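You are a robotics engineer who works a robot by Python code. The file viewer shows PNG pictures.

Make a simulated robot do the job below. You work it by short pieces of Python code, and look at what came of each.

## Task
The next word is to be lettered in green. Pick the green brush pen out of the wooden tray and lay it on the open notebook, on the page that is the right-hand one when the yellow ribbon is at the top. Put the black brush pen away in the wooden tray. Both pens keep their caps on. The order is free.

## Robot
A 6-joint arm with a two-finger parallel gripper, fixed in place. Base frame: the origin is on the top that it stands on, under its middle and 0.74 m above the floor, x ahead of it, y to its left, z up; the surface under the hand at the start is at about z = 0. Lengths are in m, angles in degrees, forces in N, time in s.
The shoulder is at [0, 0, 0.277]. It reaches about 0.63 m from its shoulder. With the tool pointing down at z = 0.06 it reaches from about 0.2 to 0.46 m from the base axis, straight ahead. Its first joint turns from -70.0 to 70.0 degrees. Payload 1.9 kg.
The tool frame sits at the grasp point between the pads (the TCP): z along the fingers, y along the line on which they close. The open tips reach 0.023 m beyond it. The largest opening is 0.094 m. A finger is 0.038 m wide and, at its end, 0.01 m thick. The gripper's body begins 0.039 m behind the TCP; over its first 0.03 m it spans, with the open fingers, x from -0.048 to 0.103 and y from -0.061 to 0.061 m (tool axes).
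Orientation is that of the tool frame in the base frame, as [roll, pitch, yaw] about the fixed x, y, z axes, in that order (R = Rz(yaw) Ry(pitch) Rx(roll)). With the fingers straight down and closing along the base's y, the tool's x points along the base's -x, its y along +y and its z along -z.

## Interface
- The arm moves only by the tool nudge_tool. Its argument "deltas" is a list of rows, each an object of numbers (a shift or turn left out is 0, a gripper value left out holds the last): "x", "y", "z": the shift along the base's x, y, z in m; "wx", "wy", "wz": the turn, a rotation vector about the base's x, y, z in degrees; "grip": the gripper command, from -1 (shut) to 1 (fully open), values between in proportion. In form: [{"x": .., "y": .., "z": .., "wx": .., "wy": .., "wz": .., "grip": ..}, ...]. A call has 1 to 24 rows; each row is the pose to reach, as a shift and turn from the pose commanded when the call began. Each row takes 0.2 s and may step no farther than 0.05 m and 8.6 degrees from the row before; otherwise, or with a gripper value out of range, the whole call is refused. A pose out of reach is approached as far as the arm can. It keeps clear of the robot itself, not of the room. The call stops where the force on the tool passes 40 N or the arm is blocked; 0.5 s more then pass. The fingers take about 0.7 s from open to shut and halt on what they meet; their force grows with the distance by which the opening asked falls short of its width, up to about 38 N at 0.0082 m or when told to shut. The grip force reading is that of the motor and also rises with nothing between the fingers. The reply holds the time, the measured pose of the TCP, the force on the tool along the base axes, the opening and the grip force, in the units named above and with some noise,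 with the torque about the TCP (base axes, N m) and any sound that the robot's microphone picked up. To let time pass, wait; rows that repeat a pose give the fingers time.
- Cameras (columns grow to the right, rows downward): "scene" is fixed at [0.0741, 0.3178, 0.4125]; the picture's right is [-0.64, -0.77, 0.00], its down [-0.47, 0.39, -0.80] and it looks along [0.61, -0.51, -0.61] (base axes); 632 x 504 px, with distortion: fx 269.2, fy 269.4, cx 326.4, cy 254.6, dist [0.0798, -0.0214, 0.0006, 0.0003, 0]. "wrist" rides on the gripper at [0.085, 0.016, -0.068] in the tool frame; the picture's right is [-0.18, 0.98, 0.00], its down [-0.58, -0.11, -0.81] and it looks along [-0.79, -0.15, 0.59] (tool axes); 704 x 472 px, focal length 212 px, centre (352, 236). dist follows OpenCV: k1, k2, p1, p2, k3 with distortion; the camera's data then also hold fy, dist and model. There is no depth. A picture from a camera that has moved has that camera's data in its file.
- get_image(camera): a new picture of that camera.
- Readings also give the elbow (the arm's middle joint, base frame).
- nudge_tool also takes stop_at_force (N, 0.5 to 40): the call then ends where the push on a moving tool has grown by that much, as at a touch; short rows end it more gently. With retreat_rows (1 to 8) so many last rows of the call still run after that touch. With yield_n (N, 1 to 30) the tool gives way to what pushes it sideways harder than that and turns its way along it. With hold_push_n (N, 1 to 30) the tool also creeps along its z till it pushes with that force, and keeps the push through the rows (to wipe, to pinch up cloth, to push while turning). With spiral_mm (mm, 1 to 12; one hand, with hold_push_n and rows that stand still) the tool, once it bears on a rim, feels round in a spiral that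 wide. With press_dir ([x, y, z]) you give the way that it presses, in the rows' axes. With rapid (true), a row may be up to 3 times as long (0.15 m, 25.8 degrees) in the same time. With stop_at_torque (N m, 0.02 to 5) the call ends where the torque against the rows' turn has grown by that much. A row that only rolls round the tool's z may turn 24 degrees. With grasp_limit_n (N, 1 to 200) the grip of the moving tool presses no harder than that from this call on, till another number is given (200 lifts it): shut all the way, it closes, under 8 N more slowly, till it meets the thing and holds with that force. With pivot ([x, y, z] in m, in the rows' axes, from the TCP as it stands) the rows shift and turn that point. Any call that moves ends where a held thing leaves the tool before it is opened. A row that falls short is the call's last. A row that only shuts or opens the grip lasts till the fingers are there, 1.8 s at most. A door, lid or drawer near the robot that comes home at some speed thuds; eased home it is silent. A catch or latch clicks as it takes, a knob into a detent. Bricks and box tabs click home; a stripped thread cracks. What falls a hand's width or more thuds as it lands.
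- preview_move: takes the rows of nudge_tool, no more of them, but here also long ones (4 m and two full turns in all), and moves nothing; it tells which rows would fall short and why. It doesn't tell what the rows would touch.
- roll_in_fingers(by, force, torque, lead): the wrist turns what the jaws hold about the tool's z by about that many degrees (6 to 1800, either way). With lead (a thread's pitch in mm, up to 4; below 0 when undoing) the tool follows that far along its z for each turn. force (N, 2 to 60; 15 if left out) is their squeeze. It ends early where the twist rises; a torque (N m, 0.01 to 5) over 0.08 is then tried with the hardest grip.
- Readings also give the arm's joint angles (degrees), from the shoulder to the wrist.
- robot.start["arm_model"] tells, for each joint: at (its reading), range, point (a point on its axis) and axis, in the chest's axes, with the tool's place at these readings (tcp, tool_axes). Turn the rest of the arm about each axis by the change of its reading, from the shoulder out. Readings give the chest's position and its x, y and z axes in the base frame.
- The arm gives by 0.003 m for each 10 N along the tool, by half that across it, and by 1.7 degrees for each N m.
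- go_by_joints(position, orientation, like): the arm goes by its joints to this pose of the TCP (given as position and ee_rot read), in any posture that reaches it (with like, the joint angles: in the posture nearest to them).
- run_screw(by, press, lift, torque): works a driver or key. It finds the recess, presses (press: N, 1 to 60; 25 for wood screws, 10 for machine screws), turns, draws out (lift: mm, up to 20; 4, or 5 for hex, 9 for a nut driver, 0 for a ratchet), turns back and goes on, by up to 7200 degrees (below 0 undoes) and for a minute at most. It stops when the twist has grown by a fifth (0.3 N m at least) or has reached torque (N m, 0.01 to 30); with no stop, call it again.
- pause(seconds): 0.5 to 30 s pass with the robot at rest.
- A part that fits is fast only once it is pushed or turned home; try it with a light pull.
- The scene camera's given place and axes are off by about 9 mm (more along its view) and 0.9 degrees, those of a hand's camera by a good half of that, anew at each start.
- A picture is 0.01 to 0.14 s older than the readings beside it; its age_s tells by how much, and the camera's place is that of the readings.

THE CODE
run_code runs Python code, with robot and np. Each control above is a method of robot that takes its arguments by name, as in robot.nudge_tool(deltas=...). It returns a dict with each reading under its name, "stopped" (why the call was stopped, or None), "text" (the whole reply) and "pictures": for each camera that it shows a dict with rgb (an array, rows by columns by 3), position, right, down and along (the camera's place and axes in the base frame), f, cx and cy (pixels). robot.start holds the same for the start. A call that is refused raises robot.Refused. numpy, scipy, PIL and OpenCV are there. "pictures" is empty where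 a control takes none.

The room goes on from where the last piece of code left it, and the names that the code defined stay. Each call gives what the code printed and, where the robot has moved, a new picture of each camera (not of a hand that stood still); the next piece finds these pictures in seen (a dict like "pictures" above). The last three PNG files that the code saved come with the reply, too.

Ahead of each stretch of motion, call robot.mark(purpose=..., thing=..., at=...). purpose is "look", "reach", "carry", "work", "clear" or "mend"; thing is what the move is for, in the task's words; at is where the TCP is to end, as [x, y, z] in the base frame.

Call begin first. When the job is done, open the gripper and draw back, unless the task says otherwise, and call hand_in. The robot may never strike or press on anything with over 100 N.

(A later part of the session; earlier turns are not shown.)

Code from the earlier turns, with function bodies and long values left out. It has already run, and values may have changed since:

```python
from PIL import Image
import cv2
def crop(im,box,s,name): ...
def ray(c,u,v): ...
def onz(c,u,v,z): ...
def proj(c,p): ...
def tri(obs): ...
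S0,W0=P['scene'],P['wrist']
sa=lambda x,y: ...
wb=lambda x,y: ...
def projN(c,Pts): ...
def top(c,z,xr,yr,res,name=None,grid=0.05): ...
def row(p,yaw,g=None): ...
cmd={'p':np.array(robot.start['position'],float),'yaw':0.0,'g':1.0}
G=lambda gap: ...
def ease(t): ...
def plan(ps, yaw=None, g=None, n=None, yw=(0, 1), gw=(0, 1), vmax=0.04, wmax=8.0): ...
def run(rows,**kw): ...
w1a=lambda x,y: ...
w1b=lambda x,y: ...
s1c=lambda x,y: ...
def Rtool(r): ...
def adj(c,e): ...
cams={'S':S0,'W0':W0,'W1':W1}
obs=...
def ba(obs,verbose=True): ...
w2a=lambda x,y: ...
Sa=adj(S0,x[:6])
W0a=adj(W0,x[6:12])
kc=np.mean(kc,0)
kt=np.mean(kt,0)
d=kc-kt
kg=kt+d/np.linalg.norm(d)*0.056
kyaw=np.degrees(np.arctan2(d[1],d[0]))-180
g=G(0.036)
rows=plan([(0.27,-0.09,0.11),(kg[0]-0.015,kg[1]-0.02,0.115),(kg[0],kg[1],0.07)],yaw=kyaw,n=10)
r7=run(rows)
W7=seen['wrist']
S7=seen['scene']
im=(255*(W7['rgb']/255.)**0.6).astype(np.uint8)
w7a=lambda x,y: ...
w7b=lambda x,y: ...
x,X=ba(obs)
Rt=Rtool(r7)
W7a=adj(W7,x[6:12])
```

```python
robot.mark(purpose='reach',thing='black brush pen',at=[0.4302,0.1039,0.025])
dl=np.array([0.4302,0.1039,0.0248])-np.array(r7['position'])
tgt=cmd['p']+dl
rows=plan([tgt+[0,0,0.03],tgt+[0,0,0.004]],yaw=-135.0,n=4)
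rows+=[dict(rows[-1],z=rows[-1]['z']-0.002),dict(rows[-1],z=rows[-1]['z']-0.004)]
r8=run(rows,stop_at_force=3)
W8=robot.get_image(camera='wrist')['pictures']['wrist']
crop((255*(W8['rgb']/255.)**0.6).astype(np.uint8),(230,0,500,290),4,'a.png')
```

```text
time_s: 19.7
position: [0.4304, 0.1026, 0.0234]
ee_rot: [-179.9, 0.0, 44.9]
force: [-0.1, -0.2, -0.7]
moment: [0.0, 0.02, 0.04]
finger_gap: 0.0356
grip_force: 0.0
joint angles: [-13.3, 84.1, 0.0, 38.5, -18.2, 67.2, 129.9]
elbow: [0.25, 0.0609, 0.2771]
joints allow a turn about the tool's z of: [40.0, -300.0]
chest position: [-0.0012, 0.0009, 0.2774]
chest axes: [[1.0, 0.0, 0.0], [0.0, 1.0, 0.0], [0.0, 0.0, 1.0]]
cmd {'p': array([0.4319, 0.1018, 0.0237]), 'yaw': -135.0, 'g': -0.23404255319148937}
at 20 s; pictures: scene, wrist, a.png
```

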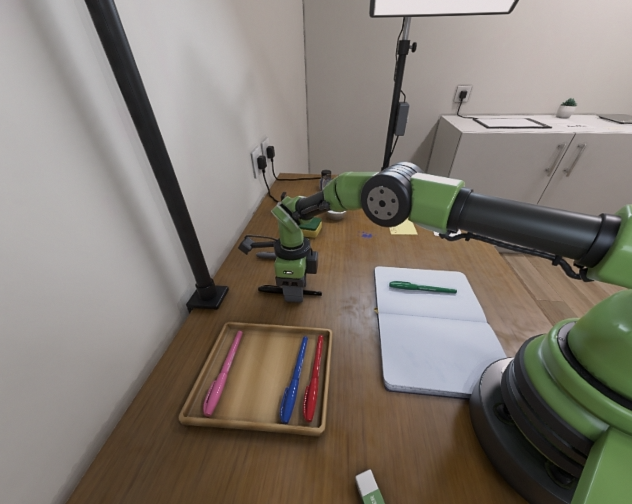

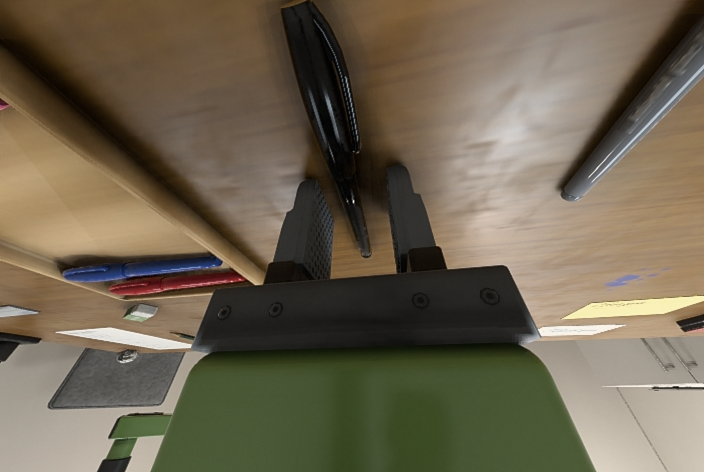

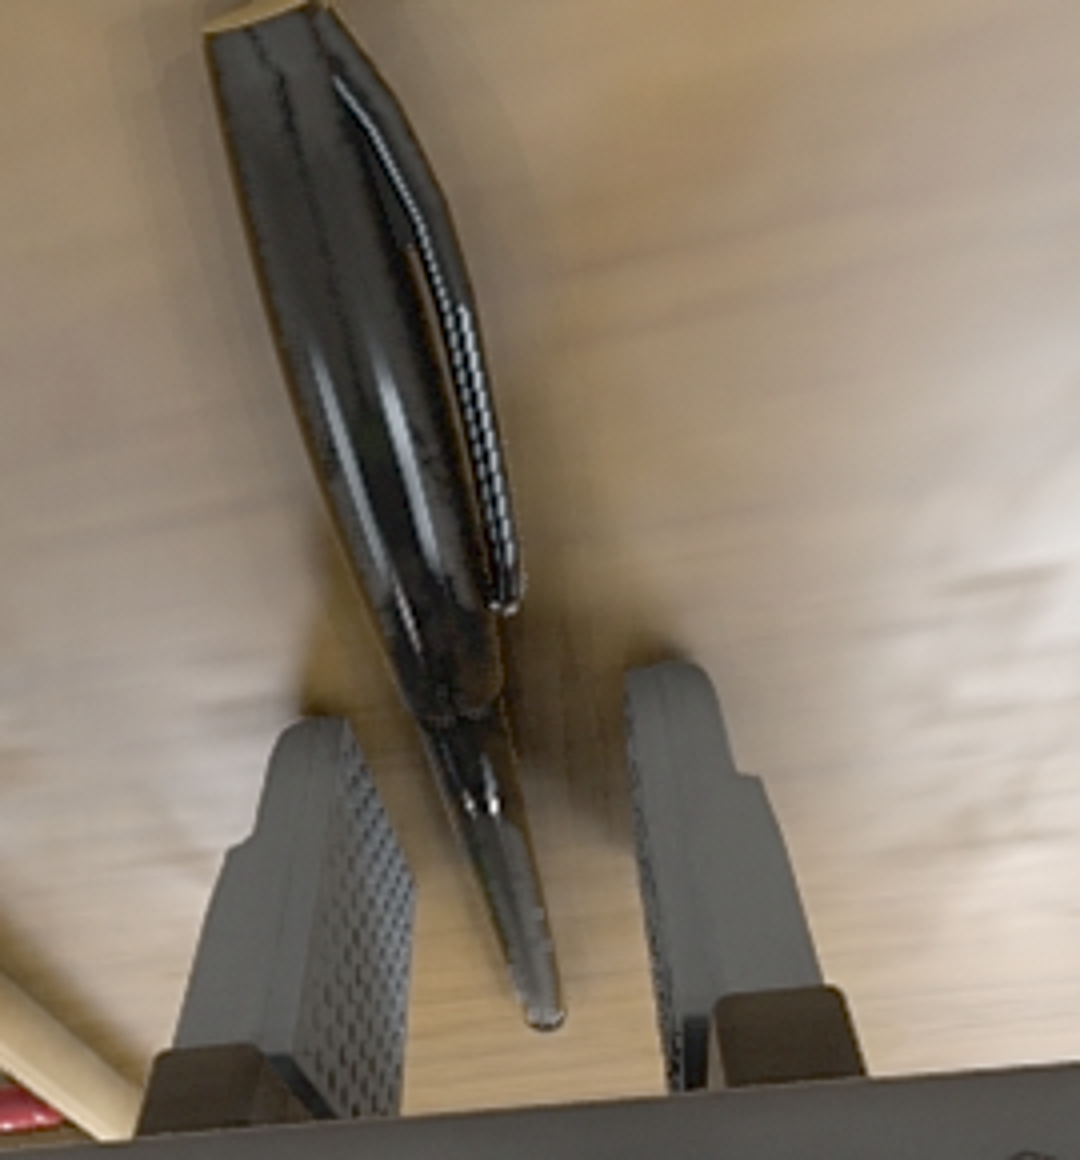

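```python
r9=run([{'grip':-1}],grasp_limit_n=15)
W9=robot.get_image(camera='wrist')['pictures']['wrist']
crop((255*(W9['rgb']/255.)**0.6).astype(np.uint8),(230,0,500,290),4,'a.png')
```

```text
time_s: 21.2
position: [0.4304, 0.1026, 0.0234]
ee_rot: [-179.9, 0.0, 44.9]
force: [-0.1, -0.1, 0.6]
mean force: [-0.14, 0.01, 0.23]
moment: [-0.02, 0.02, 0.0]
finger_gap: 0.0099
grip_force: 9.8
joint angles: [-13.3, 84.1, 0.0, 38.5, -18.2, 67.2, 129.9]
elbow: [0.25, 0.0609, 0.2771]
joints allow a turn about the tool's z of: [40.0, -300.0]
chest position: [-0.0012, 0.0009, 0.2774]
chest axes: [[1.0, 0.0, 0.0], [0.0, 1.0, 0.0], [0.0, 0.0, 1.0]]
cmd {'p': array([0.4319, 0.1018, 0.0237]), 'yaw': -135.0, 'g': -1}
at 21 s; pictures: scene, wrist, a.png
```

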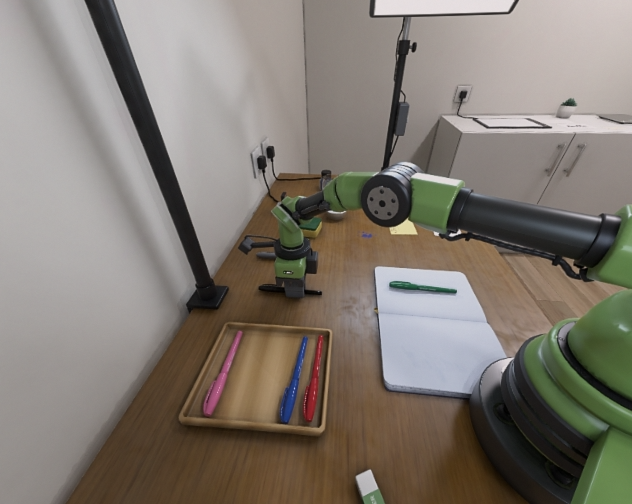

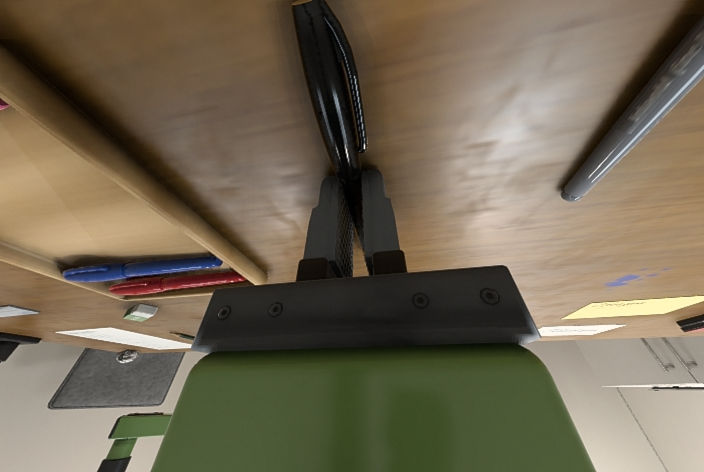

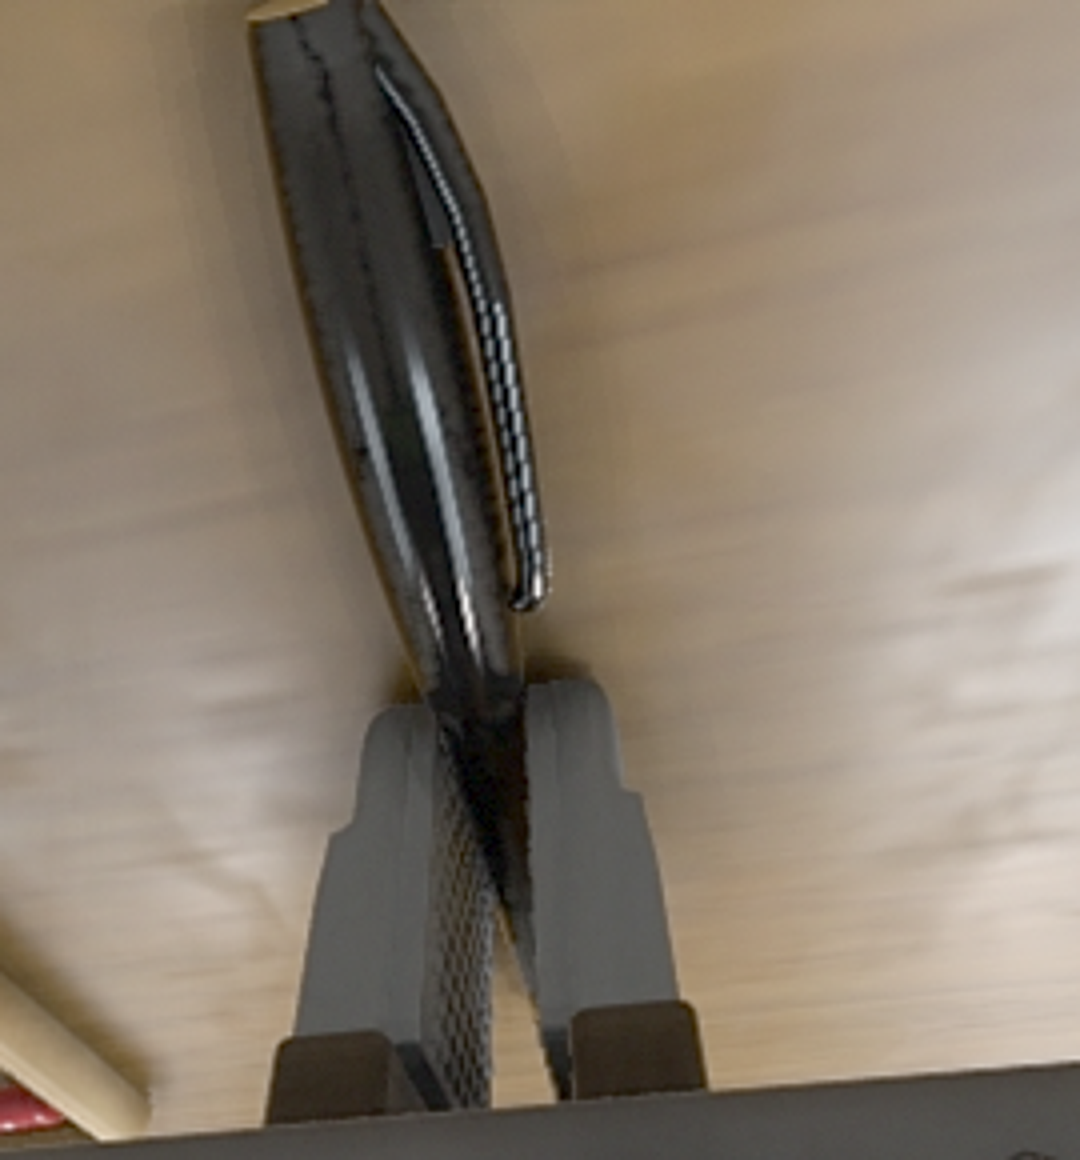

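```python
robot.mark(purpose='carry',thing='black brush pen',at=[0.3245,0.2385,0.029])
c=cmd['p'].copy()
rows=plan([c+[0,0,0.07],c+[-0.01,0.005,0.075],(0.33,0.22,0.10),(0.3255,0.2378,0.095),(0.3255,0.2378,0.056)],yaw=-47.0,n=15,yw=(0.12,0.95),wmax=8.4)
print(np.array([[q['x'],q['y'],q['z'],q['wz']] for q in rows]))
r10=run(rows)
W10=robot.get_image(camera='wrist')['pictures']['wrist']
```

```text
[[-0.0001  0.      0.0074  0.    ]
 [-0.0004  0.0003  0.017   0.    ]
 [-0.0015  0.0013  0.0286  3.245 ]
 [-0.0047  0.0045  0.0414  7.7688]
 [-0.0112  0.0116  0.053  13.3753]
 [-0.0207  0.0224  0.0611 19.9264]
 [-0.0316  0.0353  0.0661 27.2371]
 [-0.043   0.0491  0.0689 35.0851]
 [-0.0545  0.0634  0.0703 43.2215]
 [-0.0657  0.0778  0.0705 51.3832]
 [-0.0763  0.0917  0.0696 59.3058]
 [-0.0861  0.105   0.0675 66.7367]
 [-0.0946  0.117   0.0639 73.4476]
 [-0.1013  0.1271  0.0578 79.2458]
 [-0.1052  0.1334  0.049  83.9835]
 [-0.1062  0.1356  0.0397 87.5655]
 [-0.1064  0.136   0.0323 88.    ]]
time_s: 23.9
position: [0.3702, 0.1742, 0.0937]
ee_rot: [179.7, 0.0, 92.4]
force: [0.8, 0.3, -0.2]
moment: [-0.03, 0.02, 0.0]
finger_gap: 0.0
grip_force: 7.5
joint angles: [-25.2, 62.5, 0.0, 68.3, -15.4, 57.2, 97.6]
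elbow: [0.2179, 0.102, 0.3731]
joints allow a turn about the tool's z of: [70.0, -270.0]
chest position: [-0.0012, 0.0009, 0.2774]
chest axes: [[1.0, 0.0, 0.0], [0.0, 1.0, 0.0], [0.0, 0.0, 1.0]]
stopped in row 12: the held thing left the tool; the commanded pose is now the measured one
cmd {'p': array([0.3702, 0.1742, 0.0937]), 'yaw': -135.0, 'g': -1}
at 24 s; pictures: scene, wrist
```

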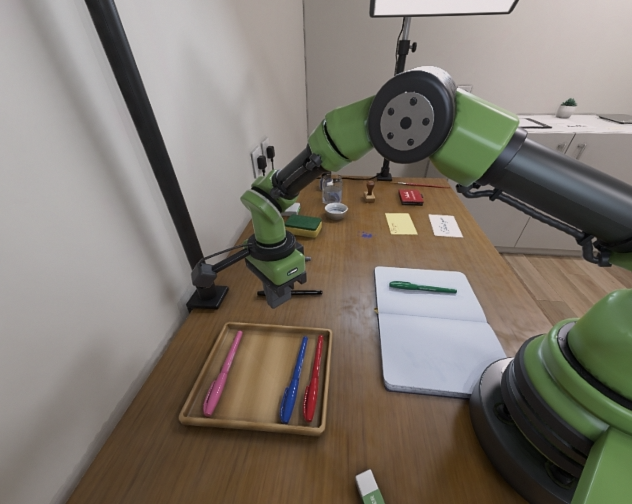

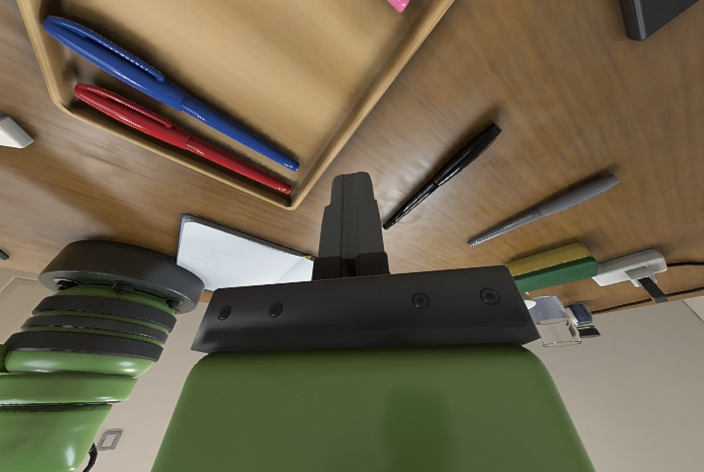

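```python
cmd['yaw']=r10['ee_rot'][2]-180
S10=seen['scene']
crop((255*(W10['rgb']/255.)**0.7).astype(np.uint8),(360,90,540,250),6,'a.png')
a=Image.fromarray(S0['rgb']).crop((240,270,340,315)).resize((1000,450),Image.BICUBIC)
b=Image.fromarray(S10['rgb']).crop((240,270,340,315)).resize((1000,450),Image.BICUBIC)
Image.fromarray(np.vstack([np.array(a),np.array(b)])).save('b.png')
print(r9['text'][:400])
```

```text
time_s: 21.2
position: [0.4304, 0.1026, 0.0234]
ee_rot: [-179.9, 0.0, 44.9]
force: [-0.1, -0.1, 0.6]
mean force: [-0.14, 0.01, 0.23]
moment: [-0.02, 0.02, 0.0]
finger_gap: 0.0099
grip_force: 9.8
joint angles: [-13.3, 84.1, 0.0, 38.5, -18.2, 67.2, 129.9]
elbow: [0.25, 0.0609, 0.2771]
joints allow a turn about the tool's z of: [40.0, -300.0]
chest position: [-0.0012, 0.0009, 0.2774]
chest axes: [[1.
at 24 s; pictures: a.png, b.png
```

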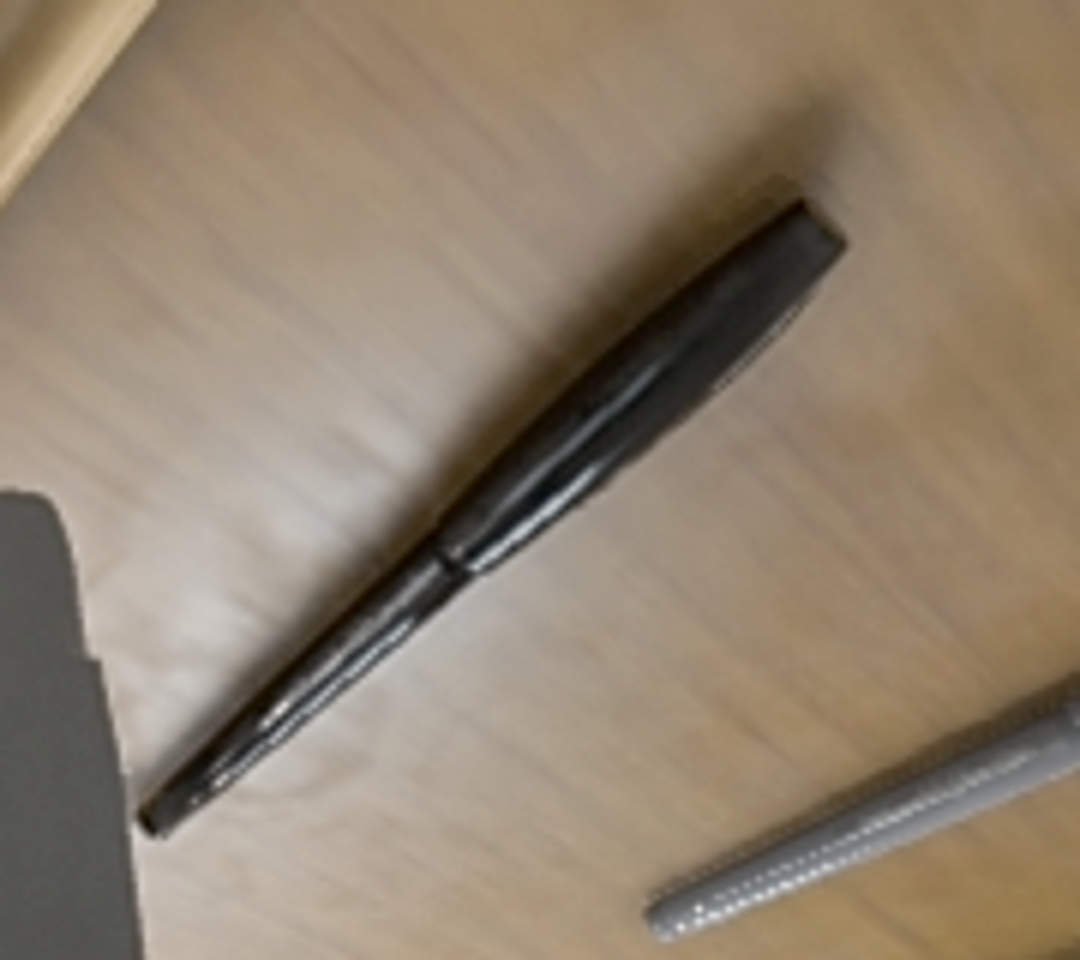

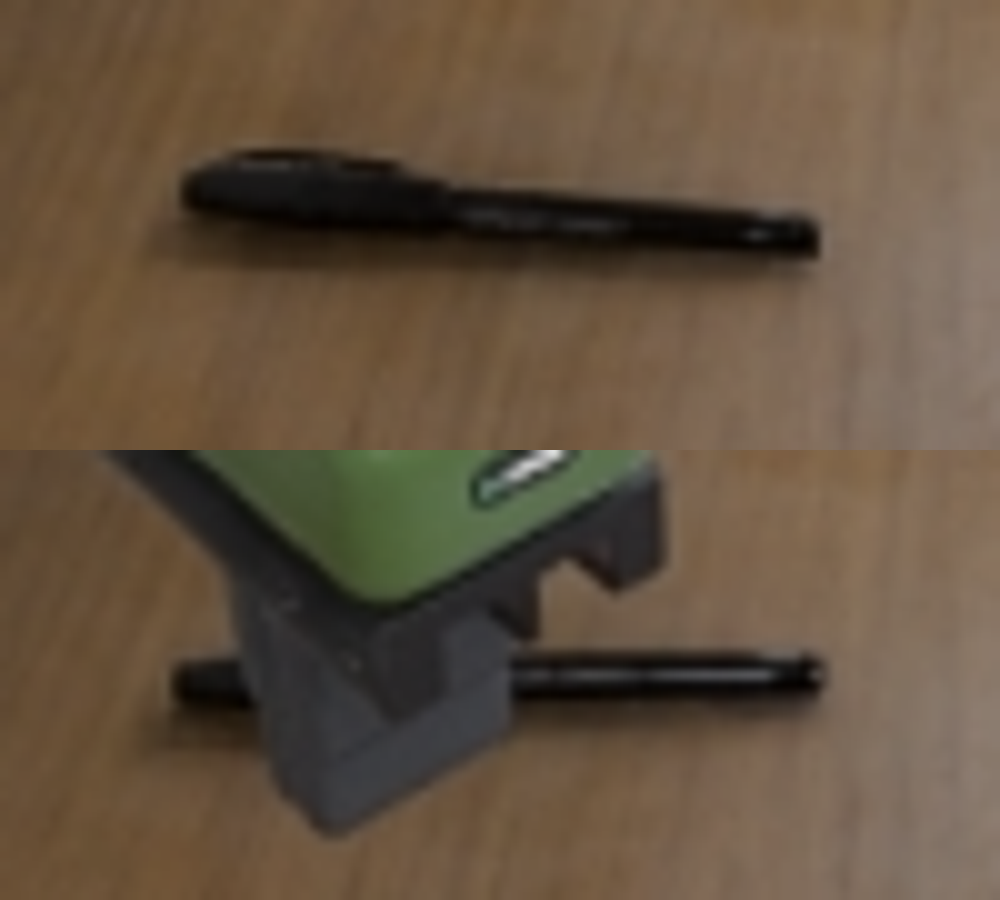

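```python
W10a=adj(W10,x[6:12]);Sa=adj(S0,x[:6])
w10=lambda u,v:(360+u/6-0.5,90+v/6-0.5)
for z in (0.004,0.006):
    print([onz(W10a,*w10(*q),z) for q in [(826,222),(456,556),(153,824)]])
print('S',onz(Sa,240+17.2-0.5,270+23.3-0.5,0.006),onz(Sa,240+82.6-0.5,270+22.4-0.5,0.003))
kc,kj,kt=onz(W10a,*w10(826,222),0.006),onz(W10a,*w10(456,556),0.005),onz(W10a,*w10(153,824),0.003)
d=kc-kt;u=d/np.linalg.norm(d);kyaw=float(np.degrees(np.arctan2(d[1],d[0]))-180)
kg=kj-0.021*u;print(np.linalg.norm(d),kyaw,kg)
assert abs(kyaw+133)<8 and np.linalg.norm(kg[:2]-[0.43,0.104])<0.012
robot.mark(purpose='mend',thing='black brush pen',at=[float(kg[0]),float(kg[1]),0.0225])
rows=plan([(kg[0],kg[1],0.095),(kg[0],kg[1],0.042)],yaw=kyaw,g=G(0.036),n=8,yw=(0,0.85),gw=(0,0.6))
r11=run(rows)
W11=robot.get_image(camera='wrist')['pictures']['wrist']
crop((255*(W11['rgb']/255.)**0.6).astype(np.uint8),(230,0,500,290),4,'a.png')
```

```text
[array([0.4769, 0.1678, 0.004 ]), array([0.4404, 0.121 , 0.004 ]), array([0.392 , 0.0609, 0.004 ])]
[array([0.4757, 0.169 , 0.006 ]), array([0.4396, 0.1228, 0.006 ]), array([0.3918, 0.0634, 0.006 ])]
S [0.4758 0.1701 0.006 ] [0.3907 0.0606 0.003 ]
0.13776360387395647 -127.41923111464071 [0.4272 0.1052 0.0045]
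time_s: 25.9
position: [0.4263, 0.105, 0.0404]
ee_rot: [179.7, 0.2, 52.7]
force: [-0.9, 0.2, 0.6]
moment: [0.01, 0.02, -0.02]
finger_gap: 0.0362
grip_force: 0.0
joint angles: [-13.9, 79.5, 0.0, 44.2, -18.3, 65.8, 123.4]
elbow: [0.2495, 0.0606, 0.3002]
joints allow a turn about the tool's z of: [50.0, -290.0]
chest position: [-0.0012, 0.0009, 0.2774]
chest axes: [[1.0, 0.0, 0.0], [0.0, 1.0, 0.0], [0.0, 0.0, 1.0]]
cmd {'p': array([0.4272, 0.1052, 0.042 ]), 'yaw': -127.41923111464071, 'g': -0.23404255319148937}
at 26 s; pictures: scene, wrist, a.png
```

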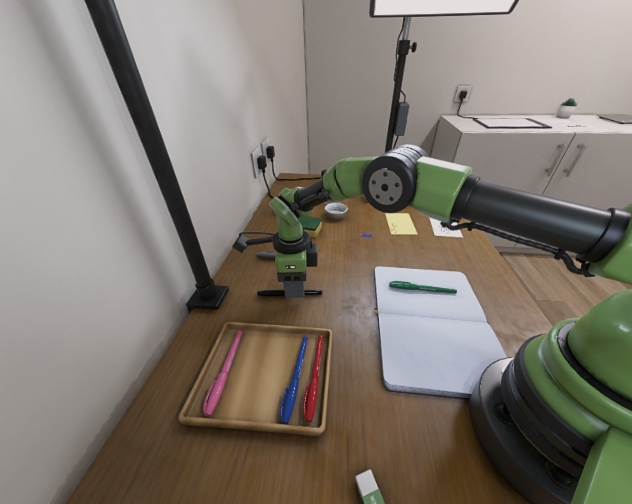

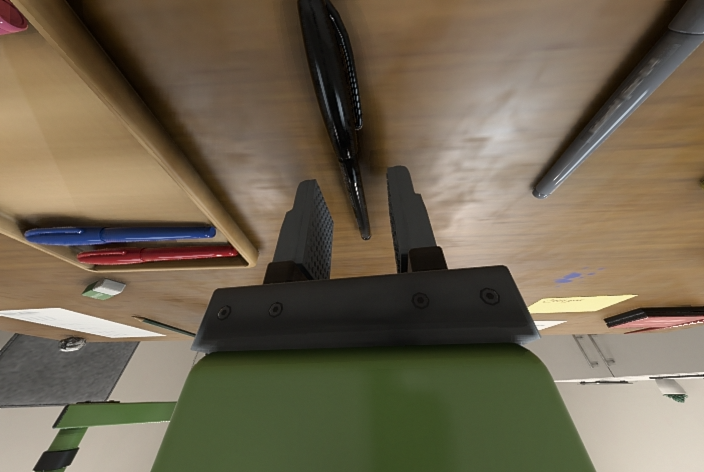

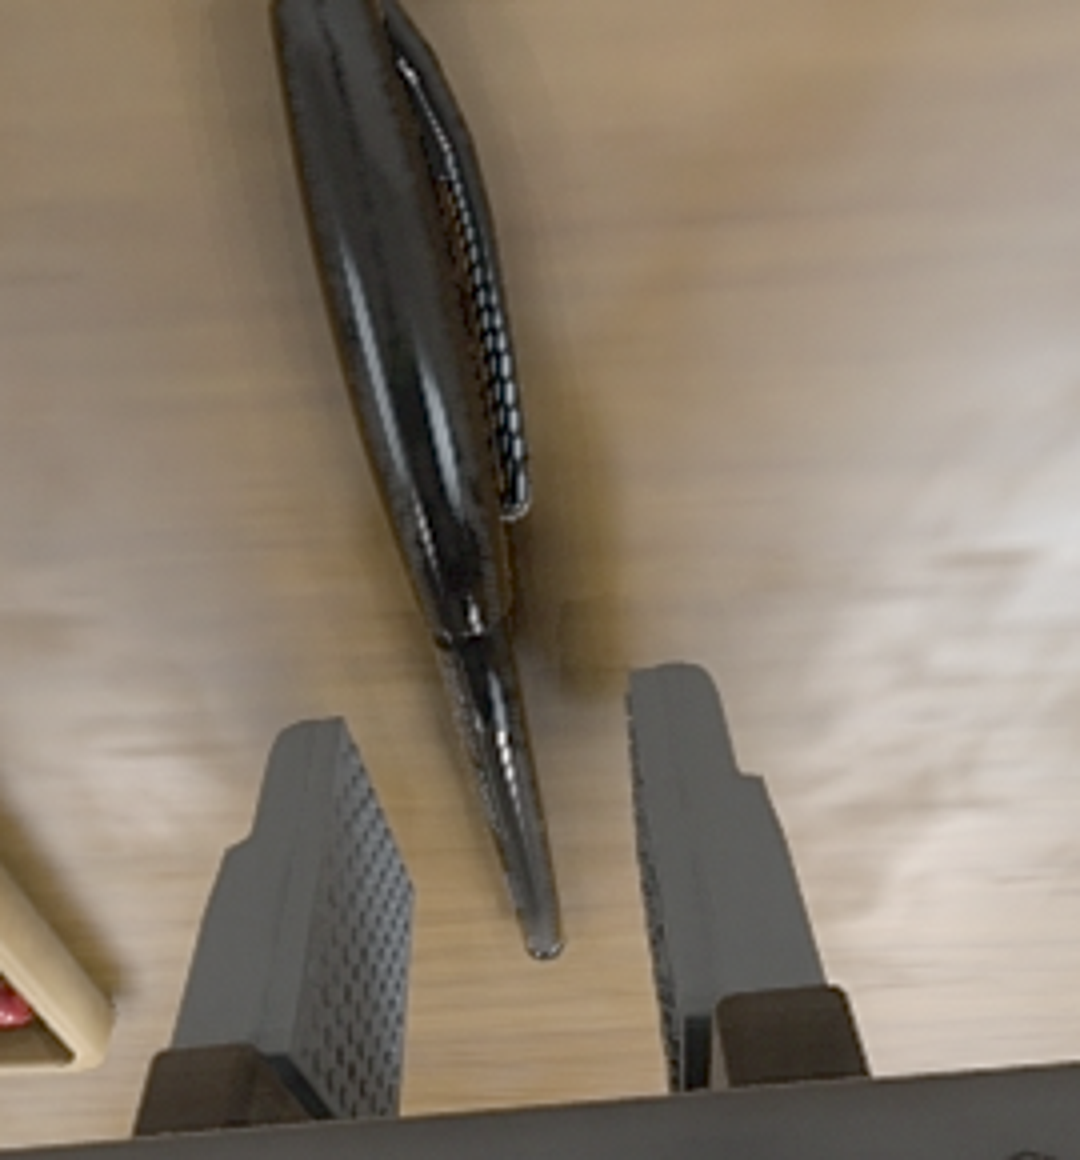

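```python
W11a=adj(W11,x[6:12]);Rt=Rtool(r11)
for q,z in [((328,10),0.006),((471,622),0.005),((544,946),0.003)]:
    print(Rt.T@(onz(W11a,*w2a(*q),z)-r11['position']))
rows=[{'z':-0.005},{'z':-0.010},{'z':-0.014},{'z':-0.016},{'z':-0.017},{'z':-0.018}]
r12=run(rows,stop_at_force=2)
r13=run([{'grip':-1}],grasp_limit_n=30)
W13=robot.get_image(camera='wrist')['pictures']['wrist']
crop((255*(W13['rgb']/255.)**0.6).astype(np.uint8),(230,0,500,290),4,'a.png')
```

```text
[0.0793 0.0006 0.0341]
[0.022  0.0006 0.0353]
[-0.0568 -0.0001  0.0376]
time_s: 27.5
position: [0.428, 0.1053, 0.0243]
ee_rot: [179.6, 0.0, 52.9]
force: [-0.1, 0.3, 0.1]
moment: [0.01, 0.0, -0.03]
finger_gap: 0.0362
grip_force: 0.1
joint angles: [-13.9, 82.9, 0.0, 41.3, -18.1, 65.1, 123.5]
elbow: [0.2537, 0.0627, 0.2868]
joints allow a turn about the tool's z of: [40.0, -290.0]
chest position: [-0.0012, 0.0009, 0.2774]
chest axes: [[1.0, 0.0, 0.0], [0.0, 1.0, 0.0], [0.0, 0.0, 1.0]]
cmd {'p': array([0.4272, 0.1052, 0.024 ]), 'yaw': -127.41923111464071, 'g': -0.23404255319148937}
time_s: 28.8
position: [0.4281, 0.1053, 0.0242]
ee_rot: [179.6, 0.0, 52.9]
force: [0.0, -0.3, 0.2]
mean force: [-0.01, -0.13, -0.14]
moment: [0.0, -0.02, 0.0]
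finger_gap: 0.0095
grip_force: 30.2
joint angles: [-13.9, 82.9, 0.0, 41.3, -18.0, 65.1, 123.5]
elbow: [0.2537, 0.0627, 0.2868]
joints allow a turn about the tool's z of: [40.0, -290.0]
chest position: [-0.0012, 0.0009, 0.2774]
chest axes: [[1.0, 0.0, 0.0], [0.0, 1.0, 0.0], [0.0, 0.0, 1.0]]
cmd {'p': array([0.4272, 0.1052, 0.024 ]), 'yaw': -127.41923111464071, 'g': -1}
at 29 s; pictures: scene, wrist, a.png
```

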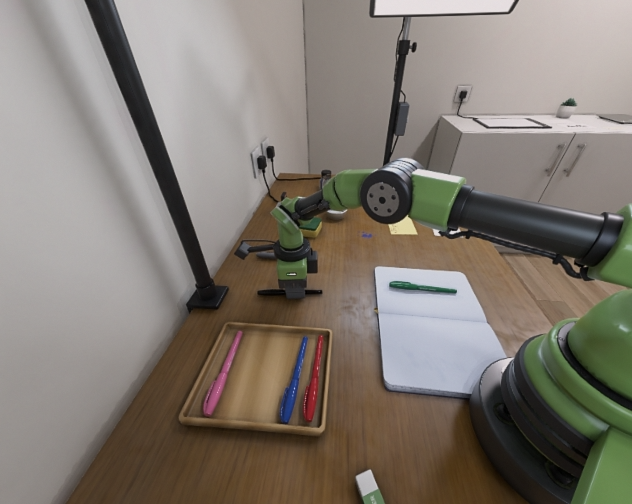

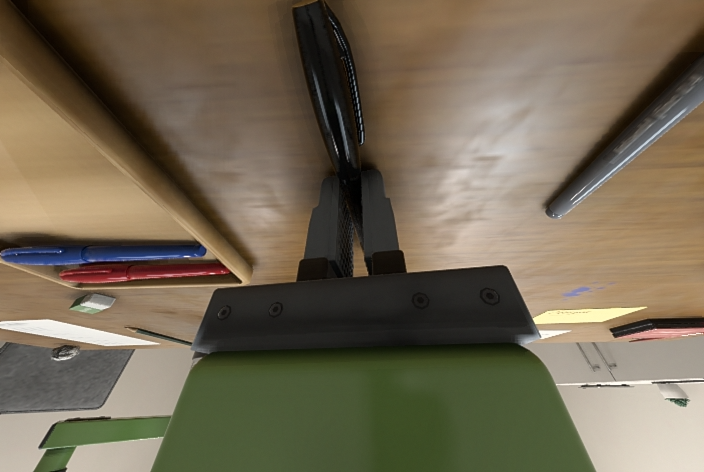

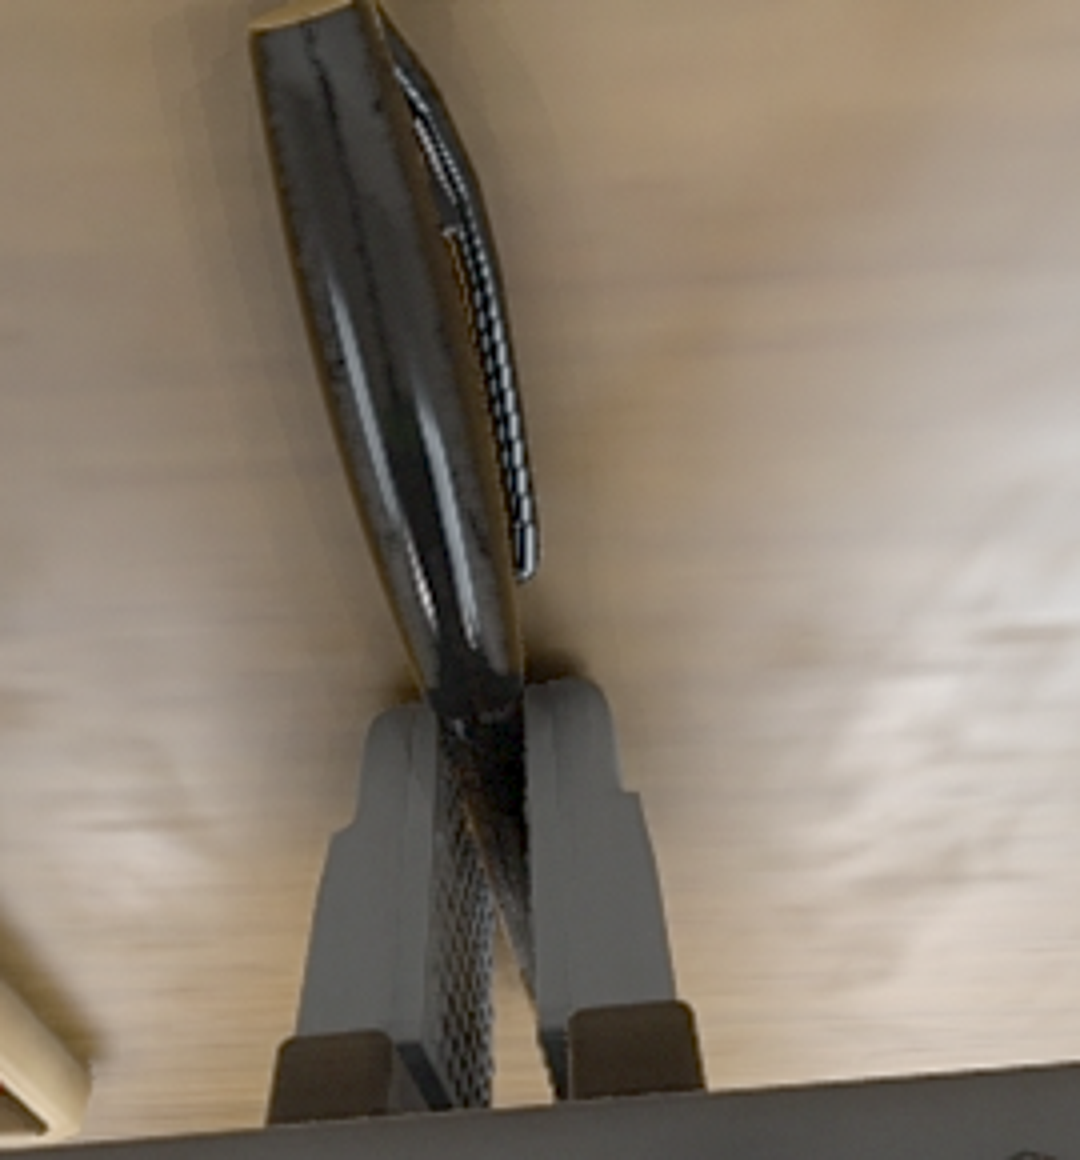

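```python
robot.mark(purpose='carry',thing='black brush pen',at=[0.3245,0.2385,0.029])
r14=run([{'z':0.003},{'z':0.009},{'z':0.015}])
W14=robot.get_image(camera='wrist')['pictures']['wrist']
crop((255*(W14['rgb']/255.)**0.6).astype(np.uint8),(230,0,500,290),4,'a.png')
crop(robot.get_image(camera='scene')['pictures']['scene']['rgb'],(230,240,350,320),8,'b.png')
```

```text
time_s: 30.0
position: [0.4286, 0.1053, 0.0396]
ee_rot: [179.6, 0.0, 52.9]
force: [0.5, 0.6, -0.5]
moment: [0.0, 0.0, -0.01]
finger_gap: 0.0094
grip_force: 29.8
joint angles: [-13.9, 80.0, 0.0, 43.5, -18.3, 65.9, 123.3]
elbow: [0.2505, 0.0629, 0.2973]
joints allow a turn about the tool's z of: [50.0, -290.0]
chest position: [-0.0012, 0.0009, 0.2774]
chest axes: [[1.0, 0.0, 0.0], [0.0, 1.0, 0.0], [0.0, 0.0, 1.0]]
cmd {'p': array([0.4272, 0.1052, 0.039 ]), 'yaw': -127.41923111464071, 'g': -1}
at 30 s; pictures: scene, wrist, a.png, b.png
```

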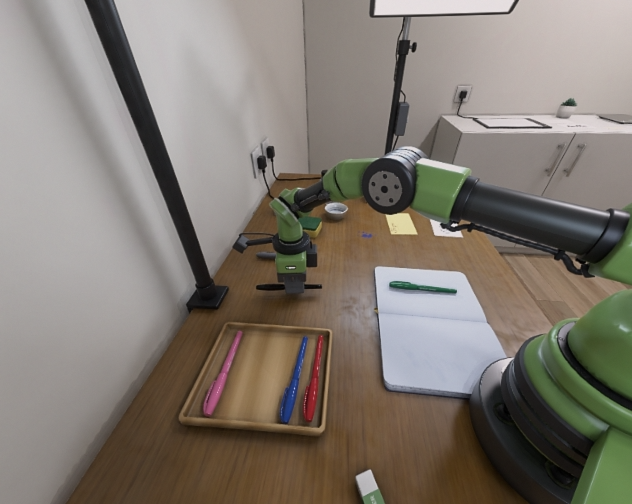

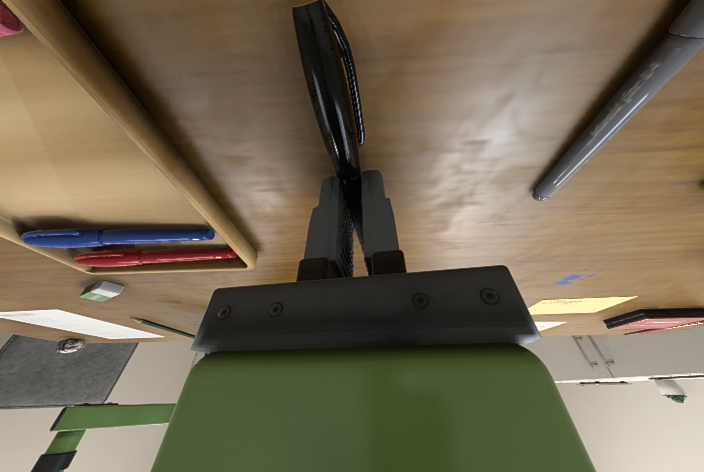

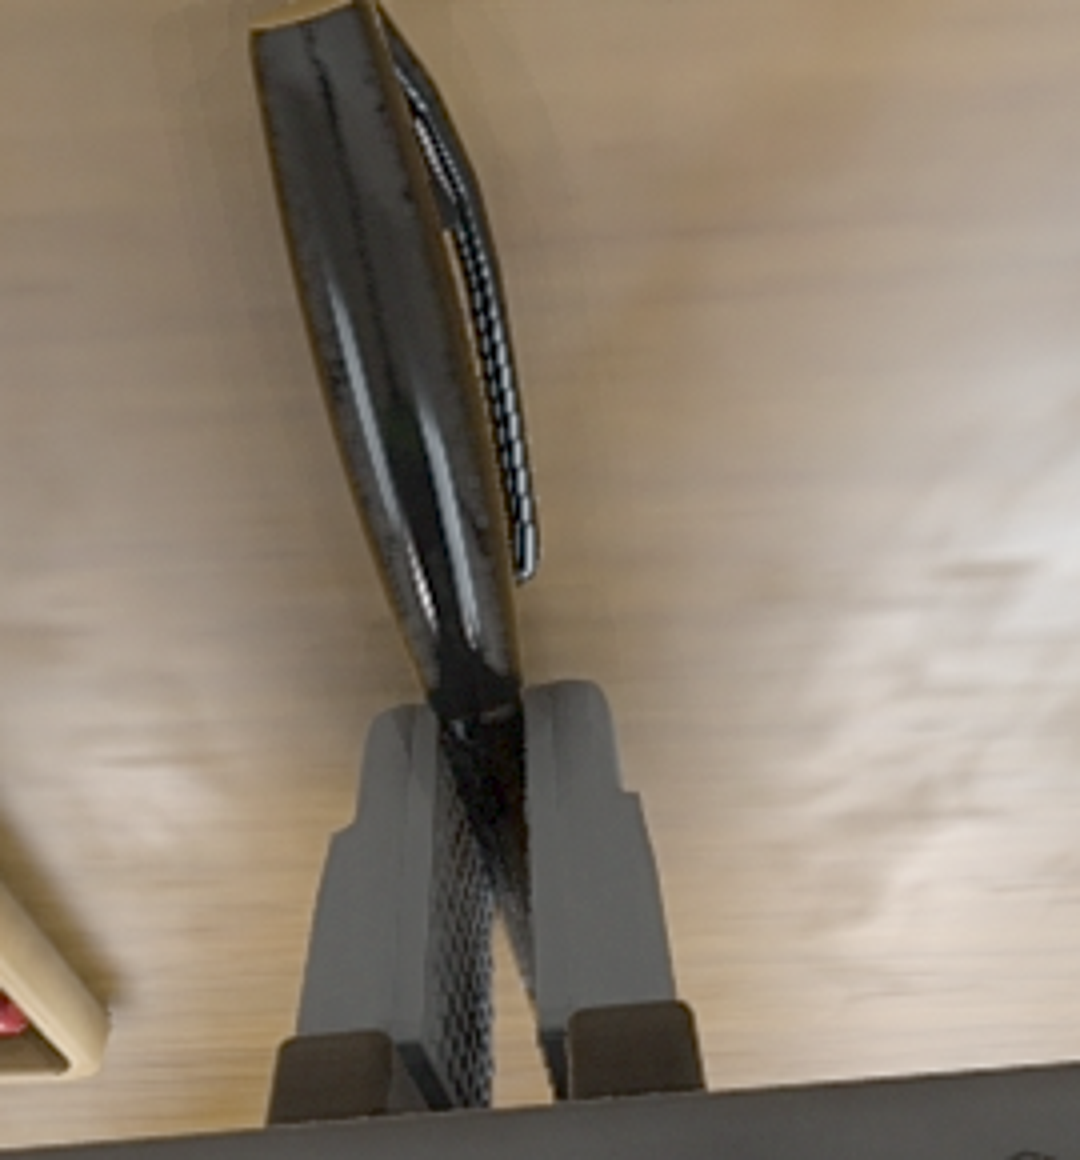

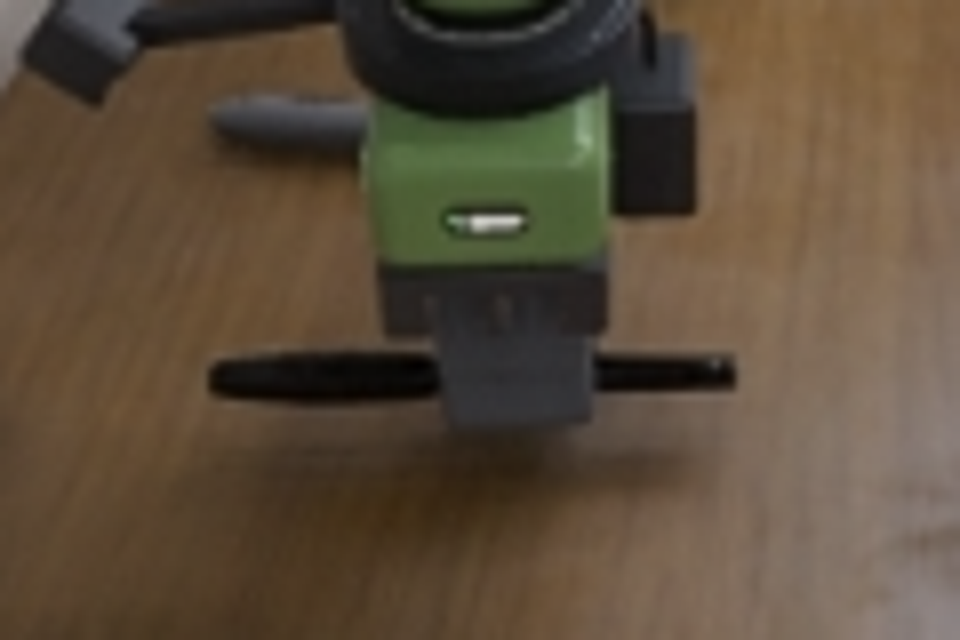

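```python
c=cmd['p'].copy()
rows=plan([c+[0,0,0.04],c+[-0.02,0.02,0.048],(0.335,0.225,0.088),(0.3245,0.2385,0.085),(0.3245,0.2385,0.055)],yaw=-47.0,n=14,yw=(0.05,0.95),wmax=8.2)
print(np.array([[q['x'],q['y'],q['z'],q['wz']] for q in rows]))
r15=run(rows)
W15=robot.get_image(camera='wrist')['pictures']['wrist']
```

```text
[[-0.0003  0.0003  0.0074  0.7076]
 [-0.0021  0.0024  0.0167  4.2799]
 [-0.0069  0.008   0.0261  8.9943]
 [-0.0146  0.0173  0.0332 14.7413]
 [-0.0238  0.029   0.038  21.3555]
 [-0.034   0.0421  0.0412 28.6248]
 [-0.0447  0.056   0.0433 36.3019]
 [-0.0555  0.0702  0.0443 44.1174]
 [-0.0662  0.0843  0.0445 51.7945]
 [-0.0763  0.0979  0.0437 59.0638]
 [-0.0856  0.1103  0.0418 65.6779]
 [-0.0937  0.1212  0.0383 71.4249]
 [-0.0998  0.1293  0.032  76.1394]
 [-0.1024  0.1328  0.0233 79.7117]
 [-0.1027  0.1333  0.016  80.4192]]
time_s: 33.4
position: [0.3251, 0.2387, 0.0545]
ee_rot: [179.7, 0.0, 133.2]
force: [0.2, 0.4, -0.2]
moment: [-0.01, 0.0, 0.01]
finger_gap: 0.0094
grip_force: 30.4
joint angles: [-36.4, 67.3, 0.0, 70.1, -12.9, 49.3, 70.2]
elbow: [0.1987, 0.1456, 0.3533]
joints allow a turn about the tool's z of: [100.0, -240.0]
chest position: [-0.0012, 0.0009, 0.2774]
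chest axes: [[1.0, 0.0, 0.0], [0.0, 1.0, 0.0], [0.0, 0.0, 1.0]]
cmd {'p': array([0.3245, 0.2385, 0.055 ]), 'yaw': -47.0, 'g': -1}
at 33 s; pictures: scene, wrist
```

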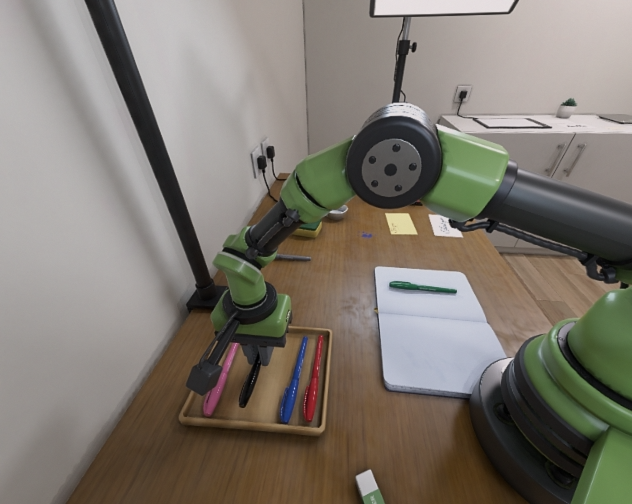

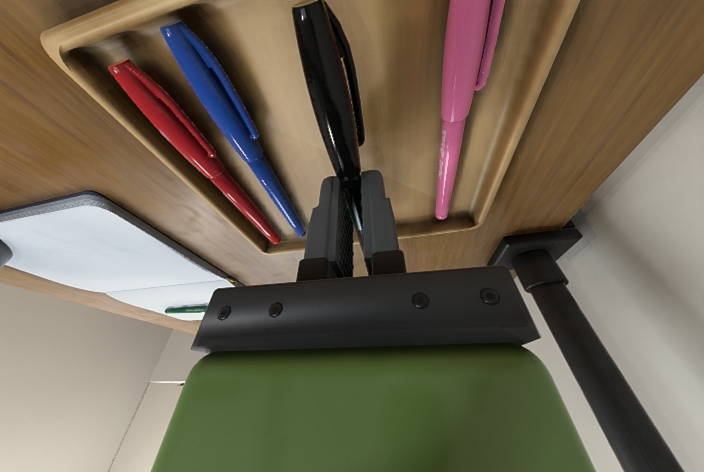

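```python
Rt=Rtool(r15);W15a=adj(W15,x[6:12])
ends=[np.array(r15['position'])+Rt@np.array([a,0,0.019]) for a in (0.0795,-0.057)]
print(ends)
def mark(im,xr,yr,res,pts):
    for p in pts: cv2.circle(im,(int((yr[1]-p[1])/res),int((xr[1]-p[0])/res)),5,(255,255,0),2)
    return im
xr,yr=(0.17,0.46),(0.09,0.39)
im=mark(top(adj(S7,x[:6]),0.012,xr,yr,0.0003,grid=None),xr,yr,0.0003,ends);Image.fromarray(im).save('a.png')
im=mark(top(W15a,0.012,xr,yr,0.0003,grid=None),xr,yr,0.0003,ends);Image.fromarray(im).save('b.png')
```

```text
[array([0.2708, 0.2967, 0.0355]), array([0.3642, 0.1972, 0.0355])]
at 33 s; pictures: a.png, b.png
```

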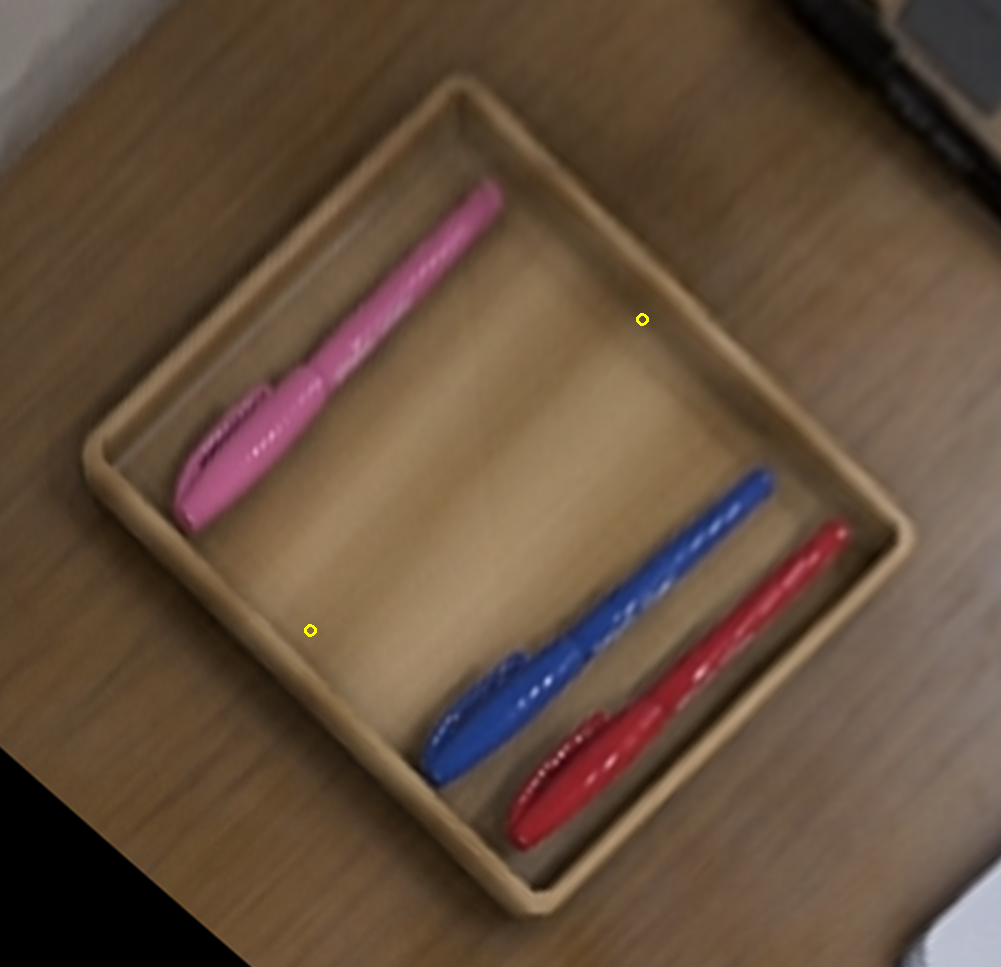

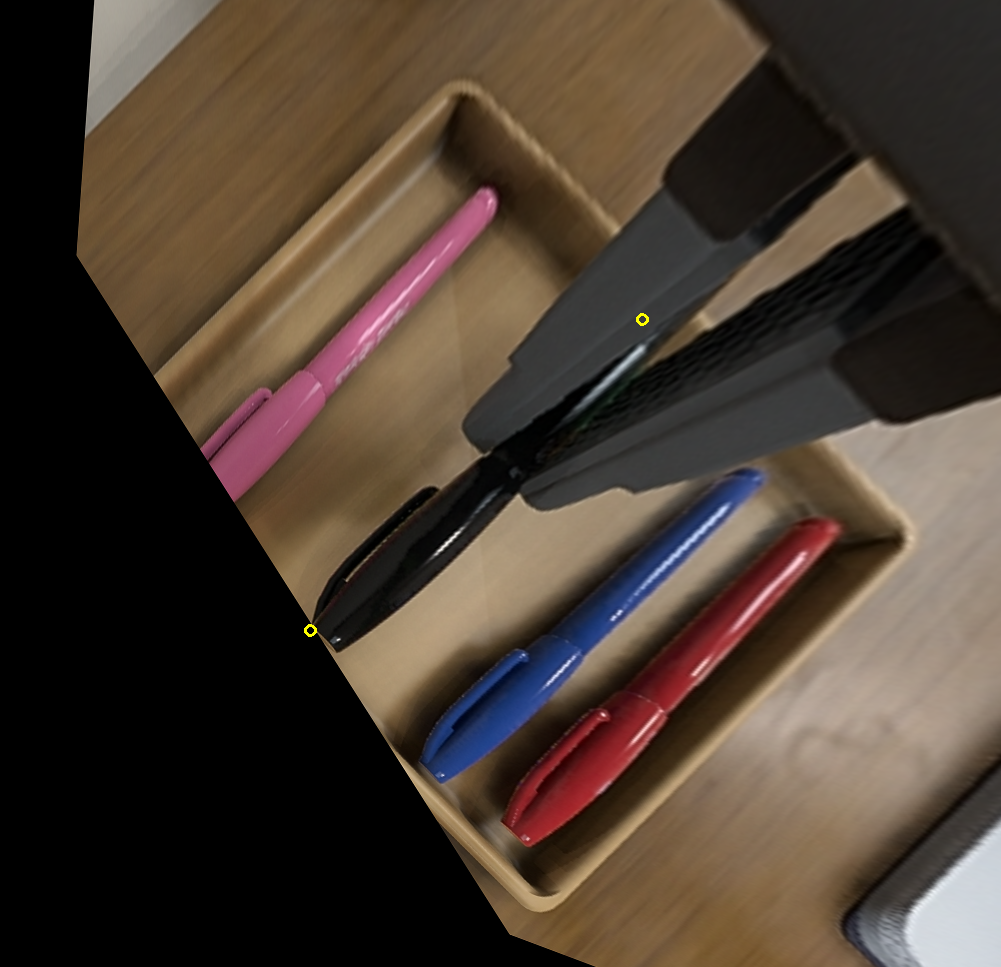

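```python
rows=[{'z':-0.006},{'z':-0.012},{'z':-0.017},{'z':-0.0205}]+[{'z':-0.0205-0.0015*i} for i in range(1,7)]
r16=run(rows,stop_at_force=2)
W16=robot.get_image(camera='wrist')['pictures']['wrist']
```

```text
time_s: 36.2
position: [0.3239, 0.2386, 0.0283]
ee_rot: [179.7, 0.0, 133.1]
force: [0.5, 0.1, -0.3]
moment: [0.01, -0.02, 0.05]
finger_gap: 0.0094
grip_force: 30.2
joint angles: [-36.3, 72.0, 0.0, 67.7, -12.1, 46.5, 71.0]
elbow: [0.2017, 0.1477, 0.3365]
joints allow a turn about the tool's z of: [100.0, -240.0]
chest position: [-0.0012, 0.0009, 0.2774]
chest axes: [[1.0, 0.0, 0.0], [0.0, 1.0, 0.0], [0.0, 0.0, 1.0]]
stopped in row 10: the force on the tool changed by as much as was asked; the commanded pose now lies on the row's line, as far along as the tool got
cmd {'p': array([0.3239, 0.2386, 0.0283]), 'yaw': -47.0, 'g': -1}
at 36 s; pictures: scene, wrist
```

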